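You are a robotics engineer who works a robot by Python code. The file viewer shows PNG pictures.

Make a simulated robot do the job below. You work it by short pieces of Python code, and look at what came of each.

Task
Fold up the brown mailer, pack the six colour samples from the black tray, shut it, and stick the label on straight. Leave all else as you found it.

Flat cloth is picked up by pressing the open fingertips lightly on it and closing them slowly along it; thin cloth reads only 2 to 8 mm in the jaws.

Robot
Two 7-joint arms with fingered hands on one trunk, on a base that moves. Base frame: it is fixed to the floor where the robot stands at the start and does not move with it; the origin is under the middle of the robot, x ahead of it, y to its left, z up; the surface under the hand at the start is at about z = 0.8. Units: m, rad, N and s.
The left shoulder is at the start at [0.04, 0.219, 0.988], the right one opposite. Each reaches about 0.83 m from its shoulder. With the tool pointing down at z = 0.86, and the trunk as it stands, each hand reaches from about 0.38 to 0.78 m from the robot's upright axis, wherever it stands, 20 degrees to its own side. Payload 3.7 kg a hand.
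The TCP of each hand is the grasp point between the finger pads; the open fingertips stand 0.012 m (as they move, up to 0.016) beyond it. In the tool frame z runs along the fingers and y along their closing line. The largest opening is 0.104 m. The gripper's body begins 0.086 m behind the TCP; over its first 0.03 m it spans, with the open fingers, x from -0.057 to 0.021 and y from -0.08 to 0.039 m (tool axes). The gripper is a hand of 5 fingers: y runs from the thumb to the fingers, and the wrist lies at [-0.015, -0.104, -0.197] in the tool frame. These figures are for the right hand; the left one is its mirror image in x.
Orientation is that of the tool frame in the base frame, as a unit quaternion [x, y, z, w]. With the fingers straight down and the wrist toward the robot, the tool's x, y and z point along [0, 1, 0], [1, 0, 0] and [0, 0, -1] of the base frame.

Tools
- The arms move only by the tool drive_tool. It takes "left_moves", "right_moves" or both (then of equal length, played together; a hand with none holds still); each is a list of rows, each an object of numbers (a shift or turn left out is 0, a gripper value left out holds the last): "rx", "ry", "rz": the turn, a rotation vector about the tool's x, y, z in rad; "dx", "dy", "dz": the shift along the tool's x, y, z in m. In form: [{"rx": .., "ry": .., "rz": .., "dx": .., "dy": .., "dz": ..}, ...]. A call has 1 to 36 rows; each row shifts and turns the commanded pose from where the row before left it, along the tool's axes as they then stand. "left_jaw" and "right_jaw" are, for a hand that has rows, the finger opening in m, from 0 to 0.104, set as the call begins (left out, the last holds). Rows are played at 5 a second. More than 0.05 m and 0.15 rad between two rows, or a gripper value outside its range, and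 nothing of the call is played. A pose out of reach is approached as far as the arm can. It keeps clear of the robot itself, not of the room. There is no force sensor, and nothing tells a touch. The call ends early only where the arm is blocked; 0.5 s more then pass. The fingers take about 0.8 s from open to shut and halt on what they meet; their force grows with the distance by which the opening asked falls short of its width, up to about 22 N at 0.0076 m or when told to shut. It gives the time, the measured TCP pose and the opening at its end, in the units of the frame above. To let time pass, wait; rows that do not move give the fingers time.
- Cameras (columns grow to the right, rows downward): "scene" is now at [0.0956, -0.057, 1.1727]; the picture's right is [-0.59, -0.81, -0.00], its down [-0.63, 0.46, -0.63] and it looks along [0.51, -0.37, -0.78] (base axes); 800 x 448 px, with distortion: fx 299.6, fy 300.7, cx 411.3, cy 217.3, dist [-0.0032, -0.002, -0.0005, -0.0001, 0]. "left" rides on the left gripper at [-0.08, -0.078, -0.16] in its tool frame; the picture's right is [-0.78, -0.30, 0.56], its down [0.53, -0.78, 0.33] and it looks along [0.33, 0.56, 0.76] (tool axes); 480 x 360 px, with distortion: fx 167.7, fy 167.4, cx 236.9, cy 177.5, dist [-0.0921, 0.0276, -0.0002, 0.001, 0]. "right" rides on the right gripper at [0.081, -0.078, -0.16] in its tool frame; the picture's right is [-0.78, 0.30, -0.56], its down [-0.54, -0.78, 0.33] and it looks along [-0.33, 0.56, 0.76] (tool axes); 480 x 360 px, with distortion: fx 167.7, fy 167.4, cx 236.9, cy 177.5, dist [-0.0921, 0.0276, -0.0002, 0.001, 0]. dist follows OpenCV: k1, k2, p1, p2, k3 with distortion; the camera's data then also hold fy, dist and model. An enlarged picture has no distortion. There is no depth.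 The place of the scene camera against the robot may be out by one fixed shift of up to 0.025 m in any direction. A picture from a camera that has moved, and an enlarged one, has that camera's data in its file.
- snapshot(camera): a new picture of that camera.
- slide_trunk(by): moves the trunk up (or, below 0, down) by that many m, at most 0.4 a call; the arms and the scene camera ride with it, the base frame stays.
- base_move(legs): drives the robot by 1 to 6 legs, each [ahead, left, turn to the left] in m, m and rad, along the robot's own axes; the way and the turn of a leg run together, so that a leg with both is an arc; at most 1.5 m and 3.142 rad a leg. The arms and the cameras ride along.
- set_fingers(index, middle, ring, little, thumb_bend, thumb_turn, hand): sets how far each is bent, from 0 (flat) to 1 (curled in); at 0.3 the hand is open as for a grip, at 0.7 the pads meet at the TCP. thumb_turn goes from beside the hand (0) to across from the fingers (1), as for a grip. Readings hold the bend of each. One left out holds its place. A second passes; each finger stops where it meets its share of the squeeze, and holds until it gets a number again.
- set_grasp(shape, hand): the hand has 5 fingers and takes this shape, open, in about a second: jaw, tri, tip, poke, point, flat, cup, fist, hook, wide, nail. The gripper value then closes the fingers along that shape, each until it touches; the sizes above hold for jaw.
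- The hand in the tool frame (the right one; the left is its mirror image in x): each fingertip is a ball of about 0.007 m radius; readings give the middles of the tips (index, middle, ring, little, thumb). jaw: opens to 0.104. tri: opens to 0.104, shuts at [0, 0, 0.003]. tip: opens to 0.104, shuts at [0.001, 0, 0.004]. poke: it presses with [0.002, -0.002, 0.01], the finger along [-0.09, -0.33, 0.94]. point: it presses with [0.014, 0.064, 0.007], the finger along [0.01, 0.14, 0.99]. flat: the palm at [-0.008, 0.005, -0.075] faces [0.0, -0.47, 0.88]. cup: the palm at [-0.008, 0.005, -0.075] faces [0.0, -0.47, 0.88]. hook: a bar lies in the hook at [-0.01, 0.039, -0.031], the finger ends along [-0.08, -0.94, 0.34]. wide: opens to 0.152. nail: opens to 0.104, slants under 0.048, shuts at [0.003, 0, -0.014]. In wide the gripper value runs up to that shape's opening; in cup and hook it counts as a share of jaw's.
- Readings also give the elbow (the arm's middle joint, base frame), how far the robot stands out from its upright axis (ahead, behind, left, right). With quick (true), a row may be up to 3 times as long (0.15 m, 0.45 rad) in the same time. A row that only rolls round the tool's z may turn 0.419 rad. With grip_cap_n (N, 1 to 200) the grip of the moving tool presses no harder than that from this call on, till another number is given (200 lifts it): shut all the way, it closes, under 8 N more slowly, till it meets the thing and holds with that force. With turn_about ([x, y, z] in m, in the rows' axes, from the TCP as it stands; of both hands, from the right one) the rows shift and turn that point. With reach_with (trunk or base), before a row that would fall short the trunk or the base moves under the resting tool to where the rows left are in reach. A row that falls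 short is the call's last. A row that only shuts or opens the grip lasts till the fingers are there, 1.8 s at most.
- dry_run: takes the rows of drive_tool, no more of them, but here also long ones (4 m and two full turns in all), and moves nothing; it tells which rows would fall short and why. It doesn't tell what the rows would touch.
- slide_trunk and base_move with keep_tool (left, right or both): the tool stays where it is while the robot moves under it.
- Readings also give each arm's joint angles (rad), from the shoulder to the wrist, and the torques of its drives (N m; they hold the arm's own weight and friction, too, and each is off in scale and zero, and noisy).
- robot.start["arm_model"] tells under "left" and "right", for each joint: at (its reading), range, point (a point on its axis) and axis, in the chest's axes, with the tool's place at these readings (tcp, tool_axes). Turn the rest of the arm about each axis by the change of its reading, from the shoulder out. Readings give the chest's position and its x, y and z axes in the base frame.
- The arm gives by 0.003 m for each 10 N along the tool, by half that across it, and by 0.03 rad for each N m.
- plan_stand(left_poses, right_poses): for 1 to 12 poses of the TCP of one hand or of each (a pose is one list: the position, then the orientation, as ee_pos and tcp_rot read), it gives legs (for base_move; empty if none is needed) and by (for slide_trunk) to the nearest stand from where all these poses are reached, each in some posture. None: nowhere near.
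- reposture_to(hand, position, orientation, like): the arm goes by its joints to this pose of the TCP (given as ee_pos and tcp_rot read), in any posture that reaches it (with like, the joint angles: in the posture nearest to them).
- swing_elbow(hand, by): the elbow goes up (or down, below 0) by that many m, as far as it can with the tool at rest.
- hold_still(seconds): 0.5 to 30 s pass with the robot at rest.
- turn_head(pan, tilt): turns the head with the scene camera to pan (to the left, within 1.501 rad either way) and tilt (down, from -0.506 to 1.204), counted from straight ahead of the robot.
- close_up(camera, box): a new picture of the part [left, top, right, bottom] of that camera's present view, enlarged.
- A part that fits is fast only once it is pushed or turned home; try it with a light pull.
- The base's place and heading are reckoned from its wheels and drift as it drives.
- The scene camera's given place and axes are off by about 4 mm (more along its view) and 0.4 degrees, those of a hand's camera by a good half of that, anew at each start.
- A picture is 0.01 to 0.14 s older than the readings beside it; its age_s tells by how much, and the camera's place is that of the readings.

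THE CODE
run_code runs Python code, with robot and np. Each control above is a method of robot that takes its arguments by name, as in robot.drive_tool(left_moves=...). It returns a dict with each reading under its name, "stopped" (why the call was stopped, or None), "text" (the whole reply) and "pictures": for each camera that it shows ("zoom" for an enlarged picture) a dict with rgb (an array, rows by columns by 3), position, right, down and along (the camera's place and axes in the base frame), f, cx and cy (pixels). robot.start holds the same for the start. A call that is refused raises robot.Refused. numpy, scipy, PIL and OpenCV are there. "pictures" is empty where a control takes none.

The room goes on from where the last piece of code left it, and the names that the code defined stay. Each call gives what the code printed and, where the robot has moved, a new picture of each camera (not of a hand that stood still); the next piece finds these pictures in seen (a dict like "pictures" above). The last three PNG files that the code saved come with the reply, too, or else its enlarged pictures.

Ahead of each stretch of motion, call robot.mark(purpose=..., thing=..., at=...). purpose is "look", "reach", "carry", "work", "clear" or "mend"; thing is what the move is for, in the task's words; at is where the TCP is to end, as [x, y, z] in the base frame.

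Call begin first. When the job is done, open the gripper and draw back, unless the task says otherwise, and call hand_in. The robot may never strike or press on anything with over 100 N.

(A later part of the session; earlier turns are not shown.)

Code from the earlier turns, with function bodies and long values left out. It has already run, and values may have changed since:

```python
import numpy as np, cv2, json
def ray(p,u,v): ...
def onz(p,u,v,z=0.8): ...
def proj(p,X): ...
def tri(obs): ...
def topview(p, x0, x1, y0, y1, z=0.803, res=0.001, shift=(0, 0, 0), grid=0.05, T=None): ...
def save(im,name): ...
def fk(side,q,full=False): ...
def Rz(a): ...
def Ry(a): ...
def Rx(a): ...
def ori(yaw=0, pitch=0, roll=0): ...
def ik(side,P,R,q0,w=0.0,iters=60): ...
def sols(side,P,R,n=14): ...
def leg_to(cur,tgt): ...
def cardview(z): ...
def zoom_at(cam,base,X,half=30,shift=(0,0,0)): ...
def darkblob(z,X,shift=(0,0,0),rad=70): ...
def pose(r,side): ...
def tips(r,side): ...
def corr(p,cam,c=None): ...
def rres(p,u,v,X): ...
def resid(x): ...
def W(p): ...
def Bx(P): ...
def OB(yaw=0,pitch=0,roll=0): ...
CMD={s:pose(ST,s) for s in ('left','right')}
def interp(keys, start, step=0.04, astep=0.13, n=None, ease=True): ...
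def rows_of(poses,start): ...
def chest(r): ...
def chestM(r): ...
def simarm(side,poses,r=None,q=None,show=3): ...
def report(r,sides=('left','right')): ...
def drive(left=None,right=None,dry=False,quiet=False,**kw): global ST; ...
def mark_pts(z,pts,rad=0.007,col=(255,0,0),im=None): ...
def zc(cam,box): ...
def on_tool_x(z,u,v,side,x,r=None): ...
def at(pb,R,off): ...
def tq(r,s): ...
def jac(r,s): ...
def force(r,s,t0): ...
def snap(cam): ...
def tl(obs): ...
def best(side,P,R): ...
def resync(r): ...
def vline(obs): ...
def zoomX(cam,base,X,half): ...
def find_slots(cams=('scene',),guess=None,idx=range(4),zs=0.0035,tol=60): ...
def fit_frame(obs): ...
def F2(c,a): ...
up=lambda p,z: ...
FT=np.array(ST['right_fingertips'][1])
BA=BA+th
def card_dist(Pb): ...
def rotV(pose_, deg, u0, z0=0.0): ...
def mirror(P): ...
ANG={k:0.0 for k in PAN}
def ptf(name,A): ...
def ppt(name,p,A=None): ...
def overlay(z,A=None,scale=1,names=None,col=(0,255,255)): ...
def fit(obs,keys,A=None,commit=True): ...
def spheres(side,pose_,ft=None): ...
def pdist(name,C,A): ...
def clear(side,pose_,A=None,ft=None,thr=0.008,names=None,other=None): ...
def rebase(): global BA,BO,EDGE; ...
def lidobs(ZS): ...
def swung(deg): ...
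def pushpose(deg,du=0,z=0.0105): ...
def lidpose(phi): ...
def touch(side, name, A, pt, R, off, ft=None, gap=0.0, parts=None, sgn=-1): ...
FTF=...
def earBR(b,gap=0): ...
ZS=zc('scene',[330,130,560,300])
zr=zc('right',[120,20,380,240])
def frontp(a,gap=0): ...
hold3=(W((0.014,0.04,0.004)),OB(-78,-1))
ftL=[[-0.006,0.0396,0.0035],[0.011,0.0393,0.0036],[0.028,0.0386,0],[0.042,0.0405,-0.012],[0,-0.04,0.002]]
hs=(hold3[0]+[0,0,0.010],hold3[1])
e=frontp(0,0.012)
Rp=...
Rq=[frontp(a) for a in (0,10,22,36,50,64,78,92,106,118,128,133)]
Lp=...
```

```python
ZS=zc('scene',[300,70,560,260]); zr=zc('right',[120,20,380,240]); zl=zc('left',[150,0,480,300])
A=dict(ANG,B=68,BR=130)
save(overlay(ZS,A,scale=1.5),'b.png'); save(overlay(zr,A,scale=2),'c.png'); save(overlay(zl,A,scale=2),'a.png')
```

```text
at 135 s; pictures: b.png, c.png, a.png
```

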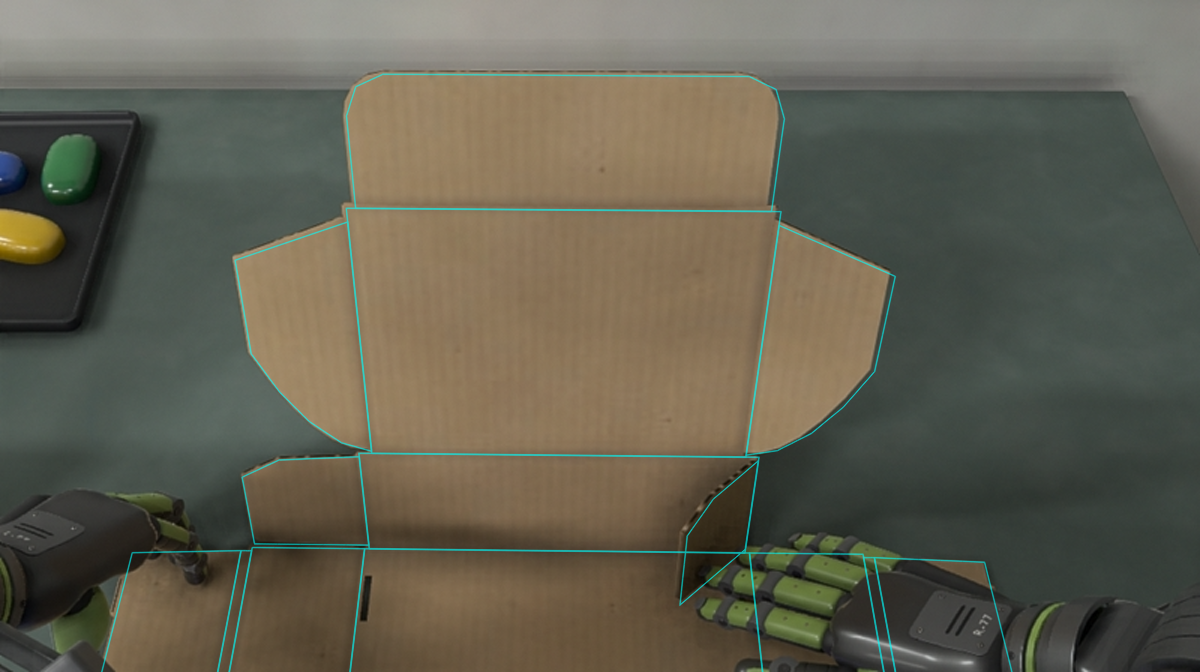

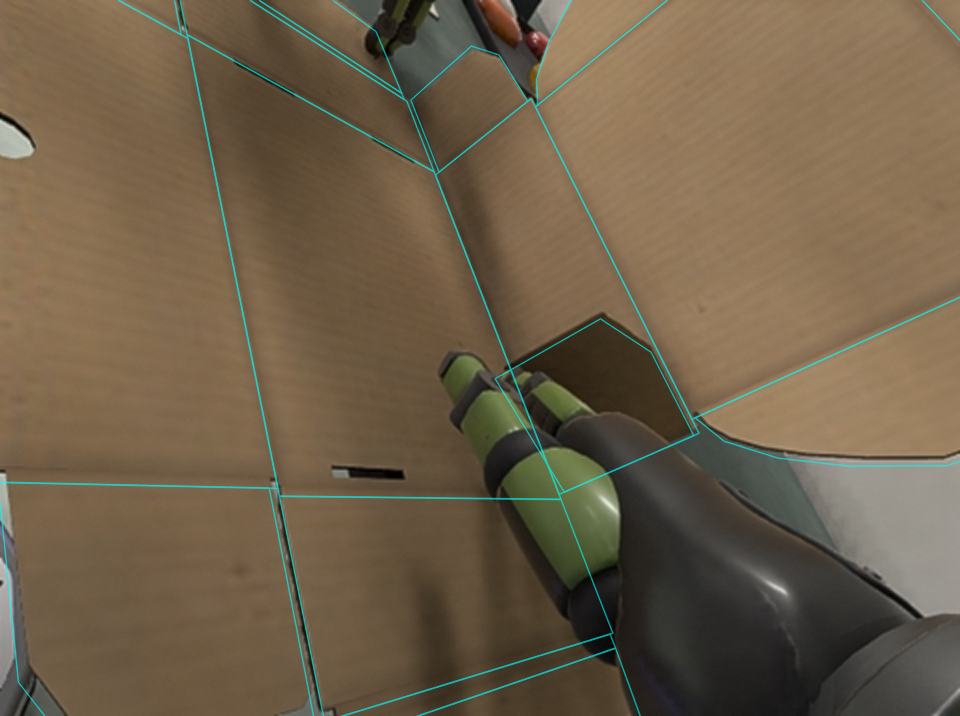

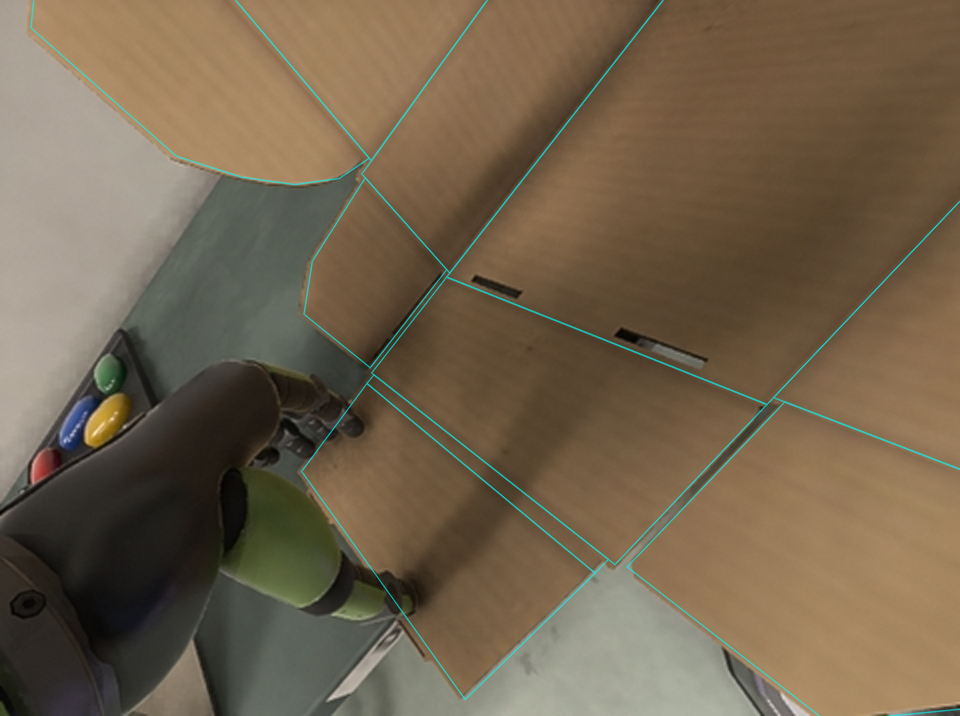

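```python
def earpt(a,b,h,d):
    # ear point: h up the wall, d along the ear; frame: u inward from wall hinge, v outward from ear hinge, z up
    return np.array([-h*np.cos(a)+d*np.sin(b)*np.sin(a), d*np.cos(b), h*np.sin(a)+d*np.sin(b)*np.cos(a)])
from scipy.optimize import minimize
def raise_side(a0,b0,mu=0.5,kw=3.6):
    x=np.radians([a0,b0]); x0=x.copy(); N=0; out=[]
    for g in np.radians(np.arange(1,90.1,1.0)):
        n=np.array([0,-np.sin(g),np.cos(g)]); t=np.array([0,np.cos(g),np.sin(g)]); o=np.array([0,0.003,0])
        P=lambda x: earpt(x[0],x[1],0.003,0.075)-o
        gp=g-np.radians(1); prev=np.array([P(x)[0],P(x)@np.array([0,np.cos(gp),np.sin(gp)])])
        for it in range(6):
            E=lambda y: 0.5*kw*(y[0]-x0[0])**2+0.5*(y[1]-x0[1])**2+mu*N*np.sqrt((P(y)[0]-prev[0])**2+(P(y)@t-prev[1])**2+1e-10)+0.5*2e5*min(0,P(y)@n)**2
            y=minimize(E,x,method='Nelder-Mead',options=dict(xatol=1e-6,fatol=1e-10)).x; N=0.5*N+0.5*2e5*max(0,-P(y)@n)
        x=y; out.append(np.degrees(np.r_[g,x]))
    o=np.array(out); return o
for a0,b0 in ((88,55),(88,70),(88,80),(80,60)):
    o=raise_side(a0,b0); print(a0,b0,'min wall',o[:,1].min().round(0),o[9::10].round(0).astype(int).tolist())
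```

```text
88 55 min wall 75.0 [[10, 86, 55], [20, 80, 57], [30, 75, 61], [40, 75, 68], [50, 76, 75], [60, 78, 80], [70, 80, 83], [80, 82, 86], [90, 83, 88]]
88 70 min wall 82.0 [[10, 88, 70], [20, 86, 71], [30, 83, 72], [40, 82, 76], [50, 82, 79], [60, 83, 82], [70, 84, 85], [80, 85, 86], [90, 86, 88]]
88 80 min wall 86.0 [[10, 88, 80], [20, 88, 80], [30, 88, 80], [40, 87, 81], [50, 86, 83], [60, 86, 84], [70, 86, 86], [80, 87, 87], [90, 87, 88]]
80 60 min wall 73.0 [[10, 80, 60], [20, 80, 60], [30, 76, 62], [40, 74, 67], [50, 73, 72], [60, 73, 77], [70, 74, 81], [80, 75, 85], [90, 76, 88]]
at 135 s; pictures: none, as the robot has not moved
```

```python
ANG.update(B=67,BR=85)
RH=Rz(BA)@Ry(-10)@ori(92,-18)
Rp=interp([at((0.015,-0.16,0.05),OB(60,4),FT),(W((-0.005,-0.20,0.09)),OB(75,-5)),(W((0.025,-0.14,0.125)),RH)],CMD['right'])
print([clear('right',p,ft=FTF) for p in Rp]); simarm('right',Rp,show=4)
robot.mark(purpose='reach',thing='back right ear of the brown mailer',at=Rp[-1][0].tolist())
r=drive(None,Rp,quiet=True)
ST=robot.set_grasp(shape='jaw',hand='right'); report(ST); print(ST['clock'])
ZS=zc('scene',[330,130,560,300]); save(overlay(ZS,scale=1.5),'b.png')
zr=zc('right',[100,40,380,300]); save(overlay(zr,scale=2),'c.png'); zl=zc('left',[200,0,480,200]); save(overlay(zl,scale=2),'a.png')
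```

```text
[{'BR': ('f1', -6)}, {'BR': ('tip1', 5)}, {}, {'BR': ('tip1', -3)}, {}, {}, {}, {}, {}]
right 0 err 0.0000 marg 0.43 elbow [-0.29  -0.5    0.267] card 0.596 [ 0.23  1.11 -0.83  2.08  1.01 -0.62 -0.19]
right 4 err 0.0000 marg 0.47 elbow [-0.232 -0.493  0.287] card 0.610 [ 0.61  1.07 -0.85  2.04  1.41 -1.11 -0.54]
right 8 err 0.0000 marg 0.48 elbow [-0.139 -0.424  0.273] card 0.547 [ 0.91  0.74 -1.    2.04  1.18 -1.47 -0.52]
left tcp [0.014  0.2522 0.0148] meas-cmd mm [ 3.4 -1.5 12.8] rot [-0.004 -0.022 -0.005] w 0.0869 elbow [-0.307  0.484  0.249] q [ 0.14  1.05 -0.61  2.07  0.62 -0.88  0.47]
   tips [[0.0553, 0.2305, 0.0119], [0.0684, 0.2438, 0.0127], [0.0709, 0.2605, 0.0149], [0.0753, 0.2739, 0.0292], [-0.0298, 0.2696, 0.0105]]
right tcp [ 0.0253 -0.1387  0.1256] meas-cmd mm [0.3 1.3 0.6] rot [-0.007 -0.002  0.002] w 0.0972 elbow [-0.138 -0.422  0.27 ] q [ 0.91  0.74 -1.    2.04  1.18 -1.49 -0.51]
   tips [[0.0204, -0.0822, 0.1033], [0.0385, -0.0814, 0.1043], [0.0529, -0.0731, 0.1114], [0.0664, -0.0742, 0.1346], [0.0178, -0.1902, 0.1374]]
138.4
at 138 s; pictures: scene, right, b.png, c.png, a.png
```

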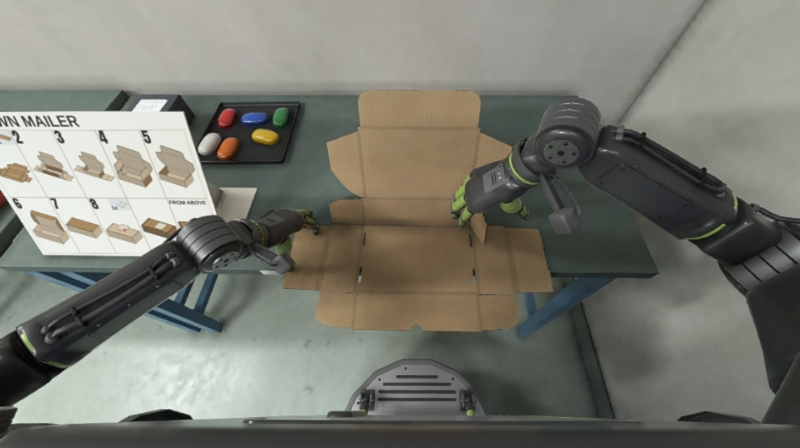

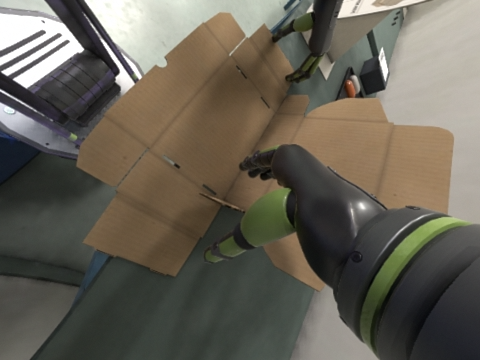

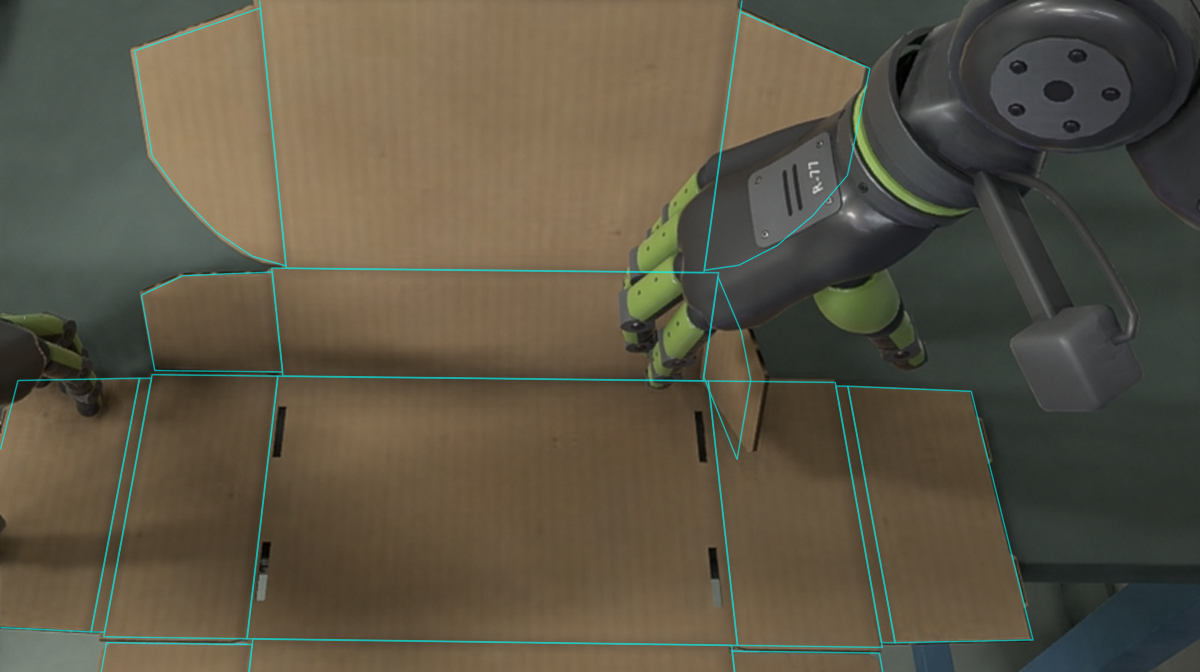

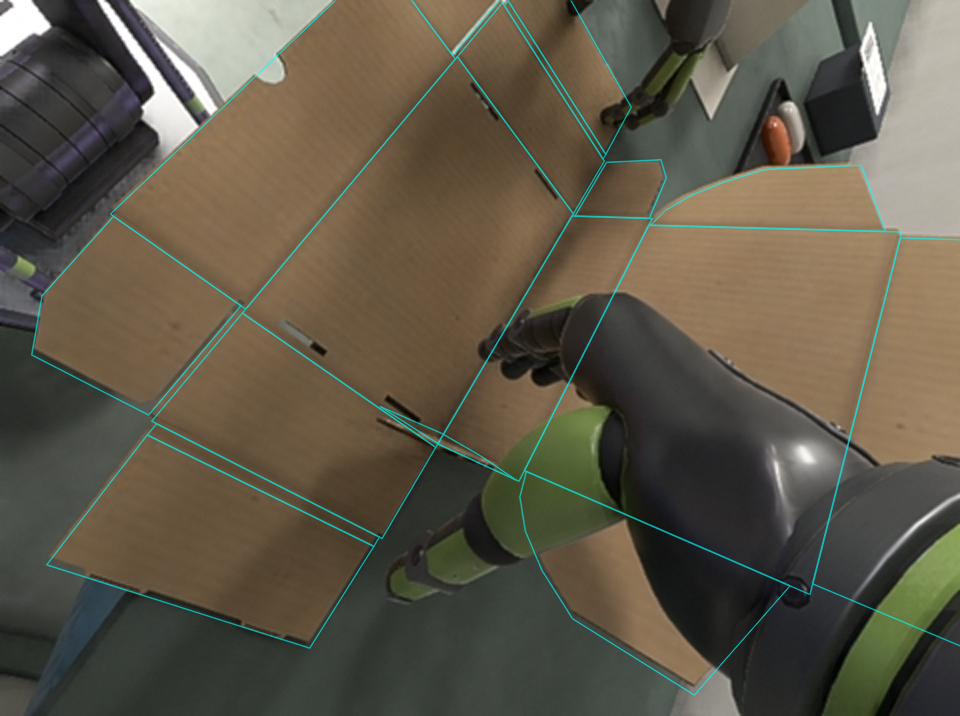

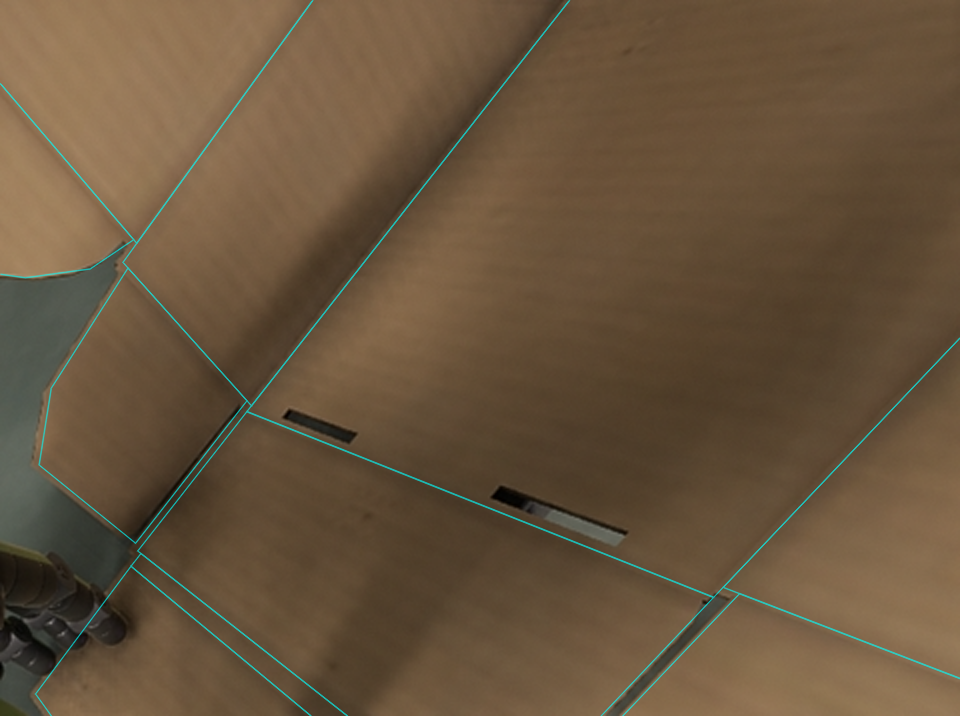

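```python
ANG.update(B=67,BR=79)
PIN=np.array([0.003,0,0.0035])
RH=Rz(BA)@Ry(-6)@ori(92,-18)
pp=(0.079+0.022,-0.123-0.058)
P0_=ppt('BR',pp,dict(ANG,BR=86)); print(P0_,ppt('BR',pp,dict(ANG,BR=90,B=86)))
g=at(P0_,RH,PIN)
FJ=[[0.0061,0.0576,0.0032],[-0.0114,0.0591,0.0045],[-0.0276,0.0587,-0.0002],[-0.0435,0.0568,-0.0193],[-0.0004,-0.0592,0.0018]]
FH=[[0.006,0.008,0.004],[-0.0114,0.0591,0.0045],[-0.0276,0.0587,-0.0002],[-0.037,-0.0073,-0.0615],[0,-0.009,0.003]]
print(clear('right',g,ft=FJ,thr=0.015))
g2=at(ppt('BR',pp,dict(ANG,BR=92,B=86)),RH,PIN); print(clear('right',g2,dict(ANG,BR=92,B=86),ft=FH,thr=0.015), Bx(g2[0]+np.array(FH)@RH.T))
```

```text
[ 0.0343 -0.127   0.0449] [ 0.0227 -0.123   0.028 ]
{'B': ('tip3', 13), 'table': ('tip0', 20)}
{'base': ('tip1', 0), 'B': ('f3', 14), 'lid': ('palm', 12), 'BR': ('tip4', -1), 'table': ('tip1', 3)} [[ 0.0198 -0.1136  0.0247]
 [ 0.0371 -0.0646  0.0102]
 [ 0.0527 -0.063   0.0164]
 [ 0.0553 -0.1064  0.0958]
 [ 0.0256 -0.1293  0.0316]]
at 138 s; pictures: none, as the robot has not moved
```

```python
Rp=interp([g],CMD['right'],step=0.025)
robot.mark(purpose='reach',thing='back right ear of the brown mailer',at=g[0].tolist())
drive(None,Rp,quiet=True)
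ST=robot.set_fingers(hand='right',index=0.8,thumb_bend=0.8,little=0.9); report(ST,('right',)); print(ST['right_bend'],ST['right_fingertips'])
zr=zc('right',[160,130,320,290]); save(overlay(zr,scale=2),'c.png')
ZS=zc('scene',[400,160,560,270]); save(overlay(ZS,scale=1.2),'b.png')
```

```text
right tcp [ 0.0372 -0.125   0.0488] meas-cmd mm [0.2 0.9 0.3] rot [-0.001 -0.    -0.001] w 0.0042 elbow [-0.139 -0.399  0.243] q [ 0.82  0.65 -1.08  1.84  1.11 -1.37 -0.61]
   tips [[0.0295, -0.1052, 0.0344], [0.0482, -0.07, 0.0277], [0.0644, -0.0666, 0.0328], [0.0814, -0.1023, 0.0578], [0.0288, -0.1181, 0.0489]]
[0.56, 0.3, 0.3, 0.6, 0.78, 0.99] [[0.0084, 0.0232, 0.0066], [-0.0107, 0.0588, 0.0041], [-0.0274, 0.0604, 0.0], [-0.0457, 0.0187, -0.0106], [0.0081, 0.0065, -0.0031]]
at 141 s; pictures: scene, right, c.png, b.png
```

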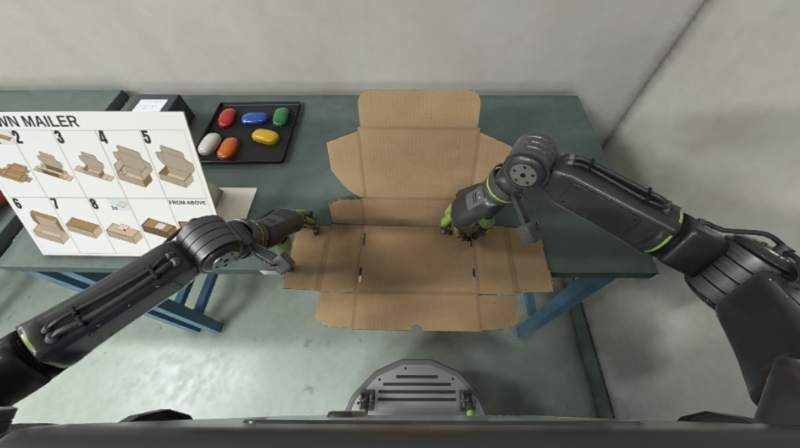

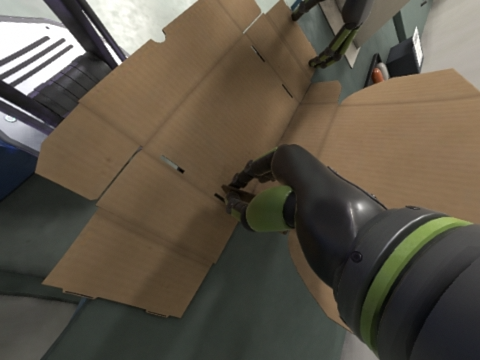

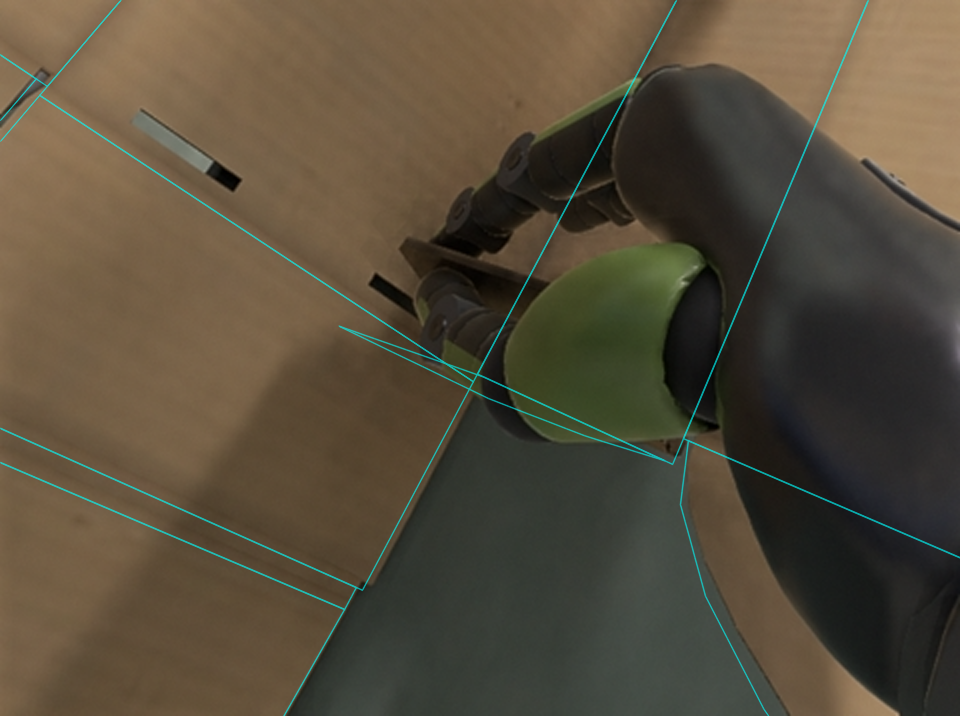

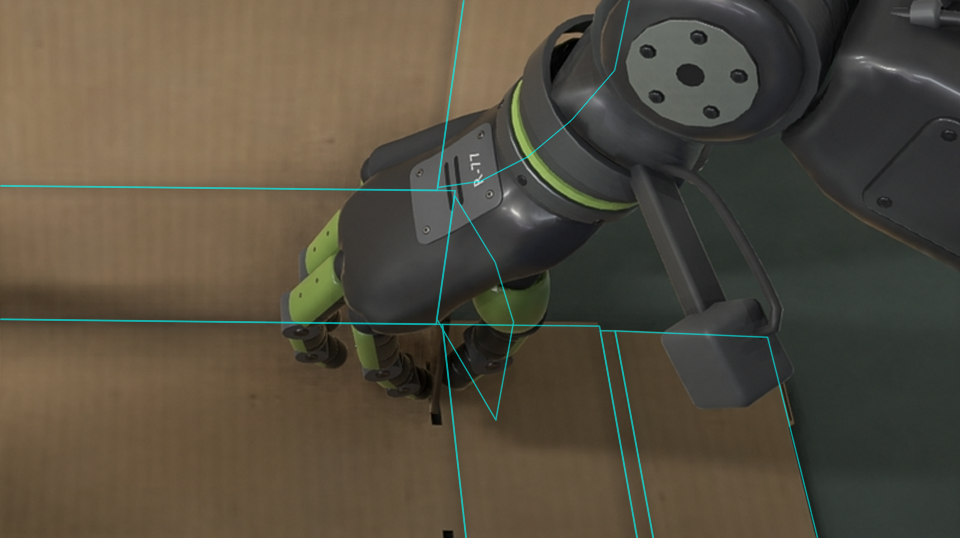

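```python
gH=(g[0]+Rz(BA)@np.array([-0.0125,0.0,-0.0175]),RH)
Rp=interp([gH],g,n=4)+[(gH[0]+[0,0,z],RH) for z in (-0.004,-0.008)]
robot.mark(purpose='work',thing='back wall of the brown mailer',at=gH[0].tolist())
r=drive(None,Rp); print(ST['right_bend'],ST['right_fingertips'])
ANG.update(B=86,BR=102)
zr=zc('right',[100,40,380,300]); save(overlay(zr,scale=2),'c.png')
ZS=zc('scene',[280,90,560,300]); save(overlay(ZS,scale=1.5),'b.png')
```

```text
t 143.1
right tcp [ 0.0239 -0.1176  0.0313] meas-cmd mm [-0.5  8.2  8.3] rot [ 0.009 -0.018  0.021] w 0.0032 elbow [-0.146 -0.399  0.232] q [ 0.77  0.66 -1.1   1.86  1.06 -1.32 -0.62]
   tips [[0.0178, -0.1011, 0.0191], [0.0348, -0.0623, 0.0126], [0.0501, -0.0586, 0.0164], [0.0595, -0.1107, 0.0507], [0.0195, -0.1131, 0.0315]]
[0.58, 0.31, 0.3, 0.74, 0.77, 1.0] [[0.0066, 0.0195, 0.0058], [-0.0116, 0.0582, 0.0027], [-0.0274, 0.0604, 0.0], [-0.0381, 0.0002, -0.0156], [0.0041, 0.0043, -0.0021]]
at 143 s; pictures: scene, right, left, c.png, b.png
```

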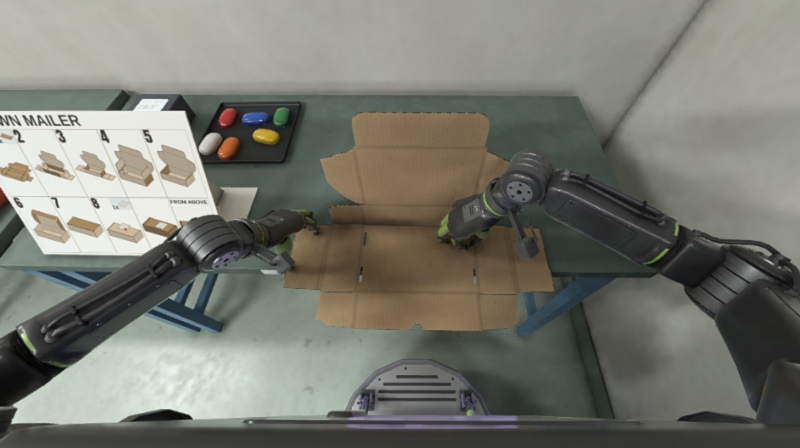

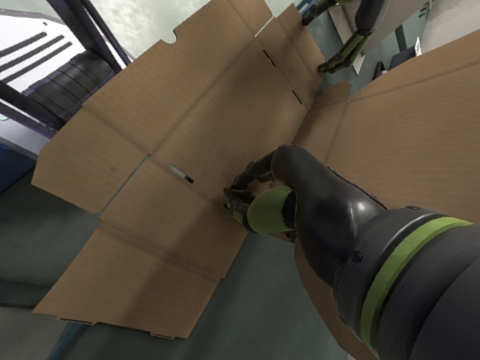

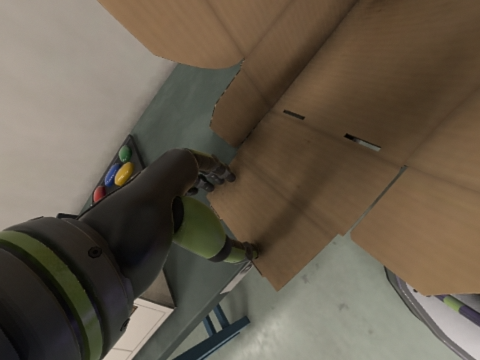

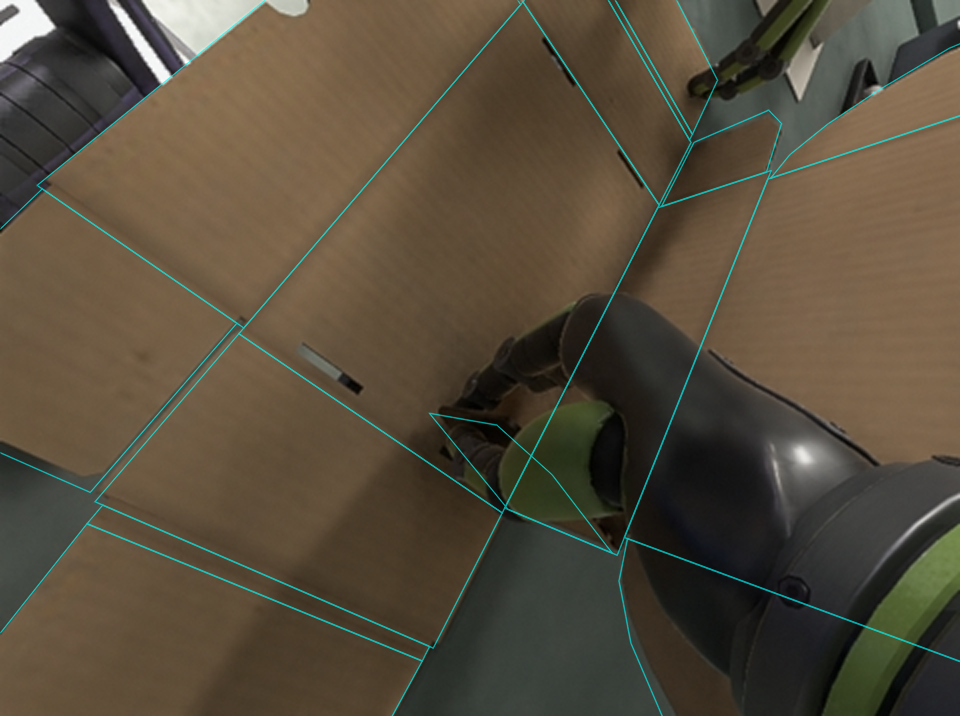

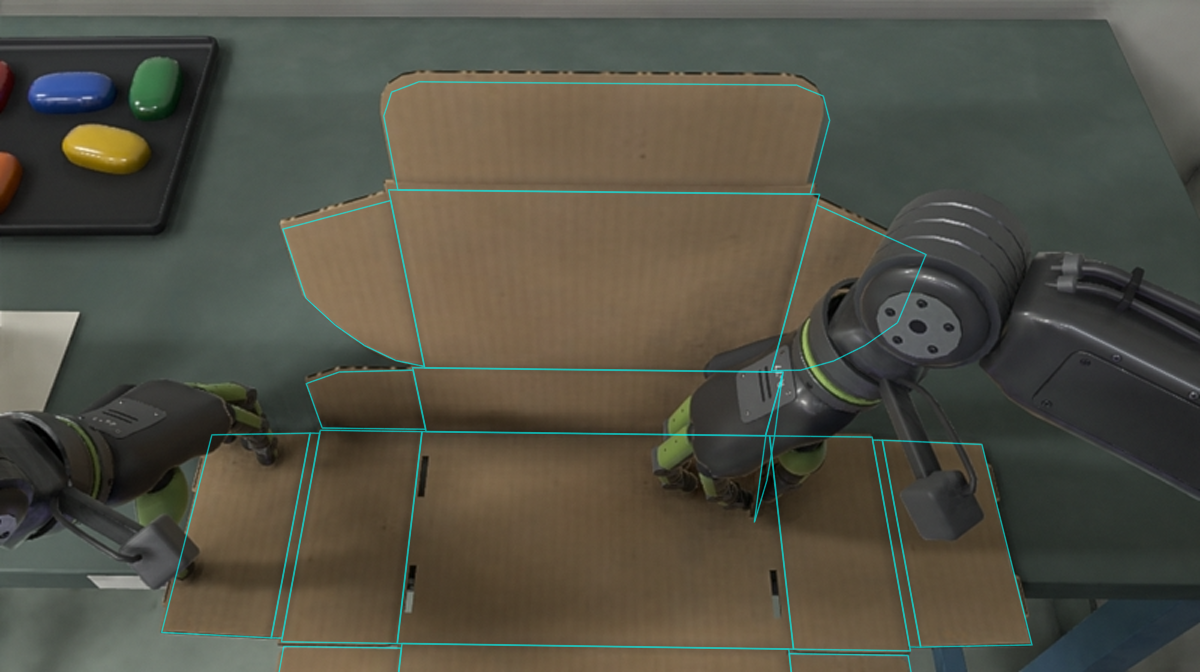

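```python
ANG.update(B=84.5,BR=106,lid=1)
def FJw(w,side='left'):
    y=w/2+0.007; g=-1 if side=='left' else 1
    return [[0.006*g,y,0.0038],[-0.011*g,y,0.004],[-0.028*g,y,0.0],[-0.042*g,y+0.001,-0.013],[0,-y-0.001,0.0023]]
w1=0.05; F50=FJw(w1); LIX=np.array(F50[0]); LTH=np.array(F50[4])
def earBL(b,gap=0):
    A=dict(ANG,BL=b); yaw=np.interp(b,[0,45,90,135],[-15,-20,-35,-45]); roll=np.interp(b,[0,60,135],[-24,-18,-8]); d=np.interp(b,[0,90,135],[0.058,0.055,0.052])
    return touch('left','BL',A,(0.079+0.026,0.123+d),OB(yaw,0,roll),LIX,F50,gap)
HS=spheres('right',pose(ST,'right'))
for b in (0,20,45,70,90,110,130):
    p=earBL(b); print(b,Bx(p[0]+p[1]@LIX).round(3),clear('left',p,dict(ANG,BL=b),F50,other=HS))
e=earBL(0,0.010)
Lp=interp([(W((0.02,0.252,0.035)),OB(-22,-1)),(e[0]+Rz(BA)@np.array([0,0.045,0.005]),e[1]),e],CMD['left'],step=0.025)
print([clear('left',p,ft=F50) for p in Lp])
Lq=interp([earBL(b) for b in (2,15,30,45,60,75,88,100,112,122,131)],e,step=0.02,astep=0.11)
simarm('left',Lp+Lq,show=4);
```

```text
0 [0.141 0.181 0.022] {'BL': ('tip4', -3), 'table': ('tip2', 5)}
20 [0.069 0.18  0.029] {'BL': ('tip0', 0), 'table': ('tip2', 13)}
45 [0.047 0.169 0.031] {'BL': ('tip0', 0), 'table': ('tip2', 16)}
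70 [0.032 0.15  0.033] {'BL': ('tip0', 0)}
90 [0.027 0.131 0.033] {'BL': ('tip0', 0)}
110 [0.028 0.115 0.033] {'BL': ('f1', 0)}
130 [0.028 0.106 0.033] {'BL': ('f1', 0)}
[{'IL': ('tip1', -1), 'table': ('tip1', 2)}, {}, {}, {'table': ('tip2', 18)}, {'table': ('tip2', 13)}, {'table': ('tip2', 9)}, {'table': ('tip2', 6)}, {'BL': ('tip4', -3), 'table': ('tip2', 5)}]
left 0 err 0.0000 marg 0.46 elbow [-0.304  0.484  0.246] card 0.146 [ 0.17  1.03 -0.62  2.06  0.65 -0.92  0.45]
left 4 err 0.0000 marg 0.84 elbow [-0.254  0.459  0.23 ] card 0.098 [ 0.4   0.9  -0.61  1.67  1.18 -0.85  0.18]
left 8 err 0.0002 marg 0.86 elbow [-0.239  0.437  0.212] card 0.120 [ 0.43  0.8  -0.64  1.65  1.13 -0.85  0.26]
left 12 err 0.0000 marg 0.58 elbow [-0.284  0.468  0.229] card 0.165 [ 0.26  0.95 -0.62  1.93  1.02 -0.82  0.4 ]
left 16 err 0.0000 marg 0.50 elbow [-0.26   0.455  0.222] card 0.211 [ 0.37  0.89 -0.75  2.01  0.99 -0.95  0.19]
left 18 err 0.0001 marg 0.51 elbow [-0.243  0.444  0.217] card 0.222 [ 0.43  0.84 -0.8   2.    0.98 -1.    0.09]
at 143 s; pictures: none, as the robot has not moved
```

```python
FING=('f','tip0','tip1','tip2','tip3')
def earBL(b,gap=0):
    A=dict(ANG,BL=b); yaw=np.interp(b,[0,45,90,135],[-15,-20,-35,-45]); roll=np.interp(b,[0,60,135],[-22,-18,-8]); d=np.interp(b,[0,90,135],[0.058,0.055,0.052])
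    return touch('left','BL',A,(0.079+0.028,0.123+d),OB(yaw,0,roll),LIX,F50,gap,parts=FING)
e=earBL(0,0.010)
Lp=interp([(W((0.02,0.252,0.035)),OB(-22,-1)),(e[0]+Rz(BA)@np.array([0,0.04,0.003]),e[1]),e],CMD['left'],step=0.025)
print([clear('left',p,ft=F50) for p in Lp])
Lq=interp([earBL(b) for b in (2,15,30,45,60,75,88,100,112,122,131)],e,step=0.02,astep=0.11)
robot.mark(purpose='reach',thing='back left ear of the brown mailer',at=e[0].tolist())
drive(Lp,None,left_jaw=w1,quiet=True)
robot.mark(purpose='work',thing='back left ear of the brown mailer',at=Lq[-1][0].tolist())
r=drive(Lq,None); report(r,('right',))
ANG.update(BL=130)
zl=zc('left',[140,20,480,300]); save(overlay(zl,scale=2),'c.png'); zr=zc('right',[220,20,380,140]); save(overlay(zr,scale=2),'a.png')
ZS=zc('scene',[280,130,560,340]); save(overlay(ZS,scale=1.5),'b.png')
```

```text
[{'IL': ('tip1', -2), 'table': ('tip1', 1)}, {}, {}, {}, {'table': ('tip2', 17)}, {'table': ('tip2', 14)}, {'table': ('tip2', 13)}, {'table': ('tip2', 12)}]
t 147.8
left tcp [0.0085 0.1329 0.0372] meas-cmd mm [-0.8  0.3 -0.7] rot [-0.003 -0.002 -0.001] w 0.0495 elbow [-0.241  0.446  0.223] q [ 0.43  0.86 -0.8   2.02  0.98 -0.99  0.1 ]
   tips [[0.0264, 0.1054, 0.0339], [0.039, 0.1178, 0.0317], [0.05, 0.1291, 0.0325], [0.0646, 0.1396, 0.043], [-0.0142, 0.156, 0.034]]
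right tcp [ 0.0281 -0.1223  0.0289] meas-cmd mm [3.7 3.5 5.9] rot [ 0.015 -0.007  0.004] w 0.0046 elbow [-0.148 -0.405  0.232] q [ 0.77  0.67 -1.09  1.86  1.07 -1.31 -0.62]
   tips [[0.0225, -0.1016, 0.0146], [0.0395, -0.0737, 0.0115], [0.0552, -0.0636, 0.0141], [0.0617, -0.1204, 0.0532], [0.025, -0.1151, 0.0287]]
at 148 s; pictures: scene, right, left, c.png, a.png, b.png
```

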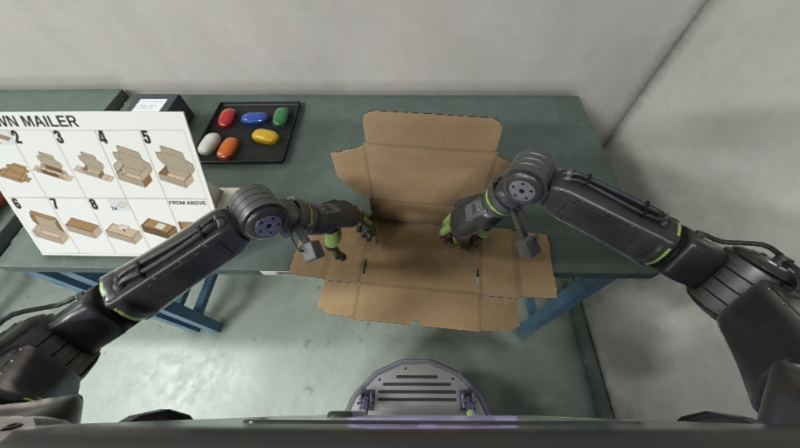

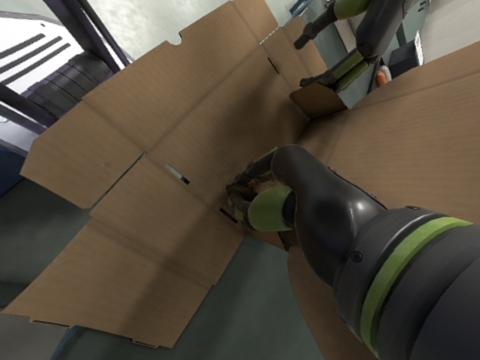

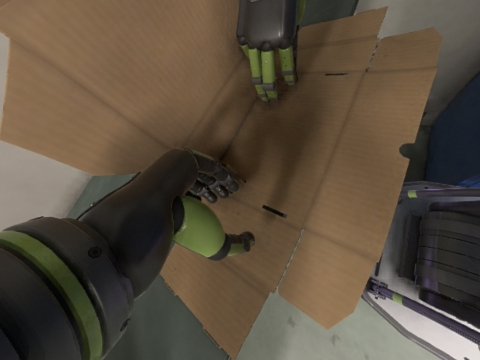

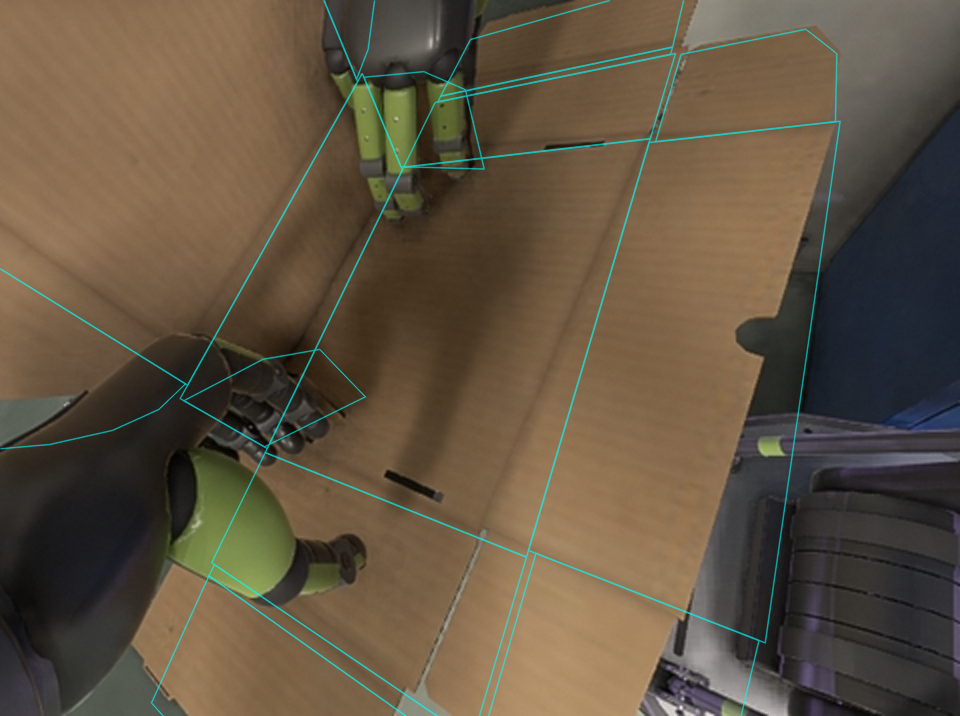

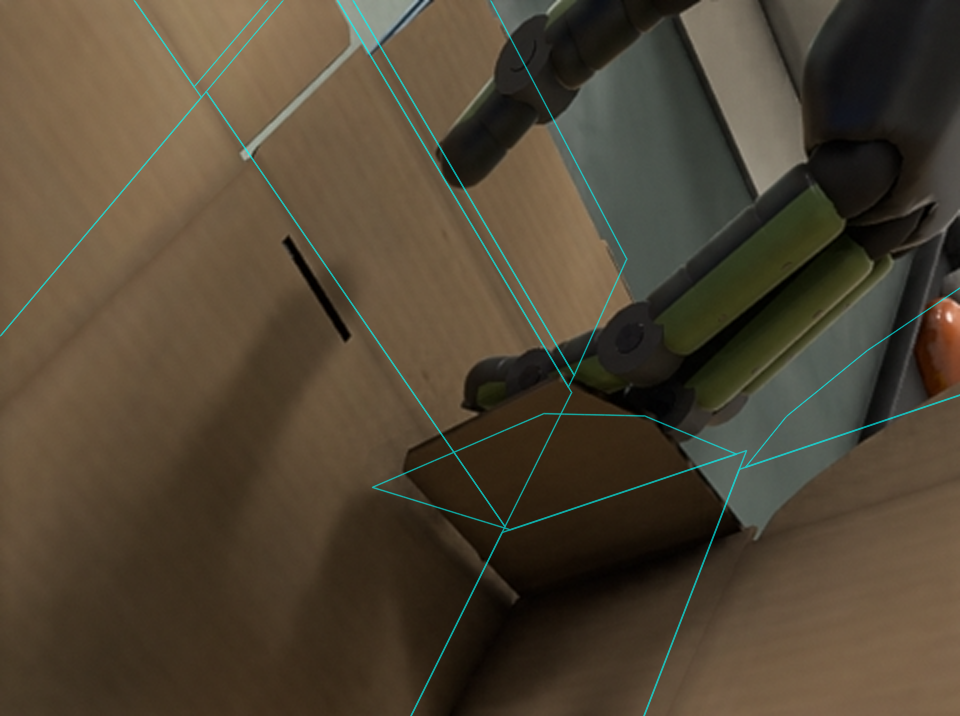

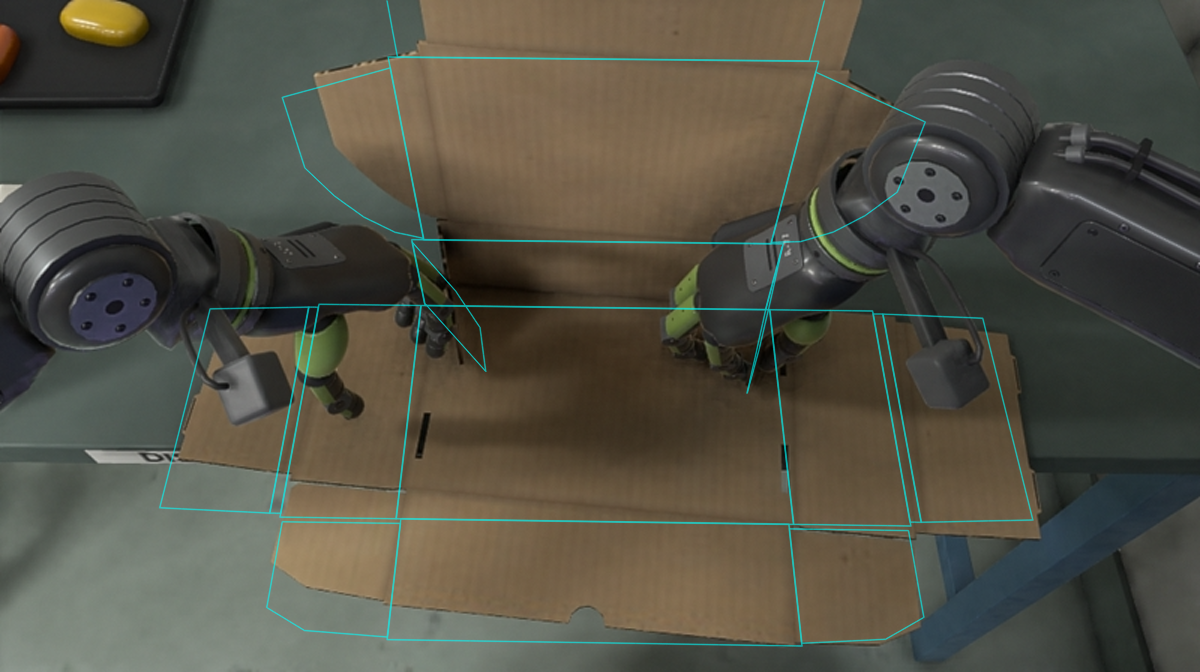

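```python
k=1.5
obs=[(ZS,423/k,435/k,'base',(-.0419,.1194)),(ZS,1040/k,539/k,'IR',(-.074,-.278)),(ZS,1008/k,334/k,'IR',(.074,-.278)),(ZS,392/k,606/k,'F',(-.1525,.123)),(ZS,802/k,643/k,'F',(-.1525,-.123)),(ZS,180/k,460/k,'IL',(-.074,.278)),
(ZS,314/k,74/k,'DL',(.277,.179)),(ZS,419/k,42/k,'lid',(.3065,.115)),(ZS,849/k,71/k,'lid',(.3065,-.115)),
(zr,405/2,460/2,'BL',(.082,.198)),(zr,568/2,378/2,'BL',(.134,.198)),(zr,668/2,428/2,'BL',(.147,.173)),(zr,516/2,601/2,'base',(.079,.123)),(zr,755/2,530/2,'B',(.1525,.123)),(zr,317/2,289/2,'base',(-.0419,.1194))]
fit(obs,['x','y','yaw','B','BL','DL'])
print(ST['right_bend'],ST['right_fingertips'],ST['right_joint torques']); print(clear('left',pose(ST,'left'),thr=0.012)); print(clear('right',pose(ST,'right'),thr=0.012))
save(overlay(zr,scale=2),'a.png'); z3=zc('left',[270,40,380,130]); save(overlay(z3,scale=2),'b.png')
```

```text
{'x': 0.0098, 'y': -0.0096, 'yaw': -4.4, 'B': 86.2, 'BL': 106.7, 'DL': 0.8} res mm [1.4 1.4 1.8 2.9 3.1 1.3 1.3 1.4 1.5 2.7 1.  2.5 1.  1.2 2.4]
[0.54, 0.36, 0.3, 0.77, 0.8, 1.0] [[0.0064, 0.024, 0.0068], [-0.0111, 0.0516, 0.0035], [-0.0274, 0.0604, 0.0], [-0.0361, -0.0055, -0.0197], [0.0029, 0.007, -0.0023]] [9.32, 2.93, 1.36, 0.68, 0.13, -0.45, 0.19]
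{'BL': ('f1', 4)}
{'base': ('tip1', 2), 'BR': ('tip4', -7), 'table': ('tip1', 5)}
at 148 s; pictures: a.png, b.png
```

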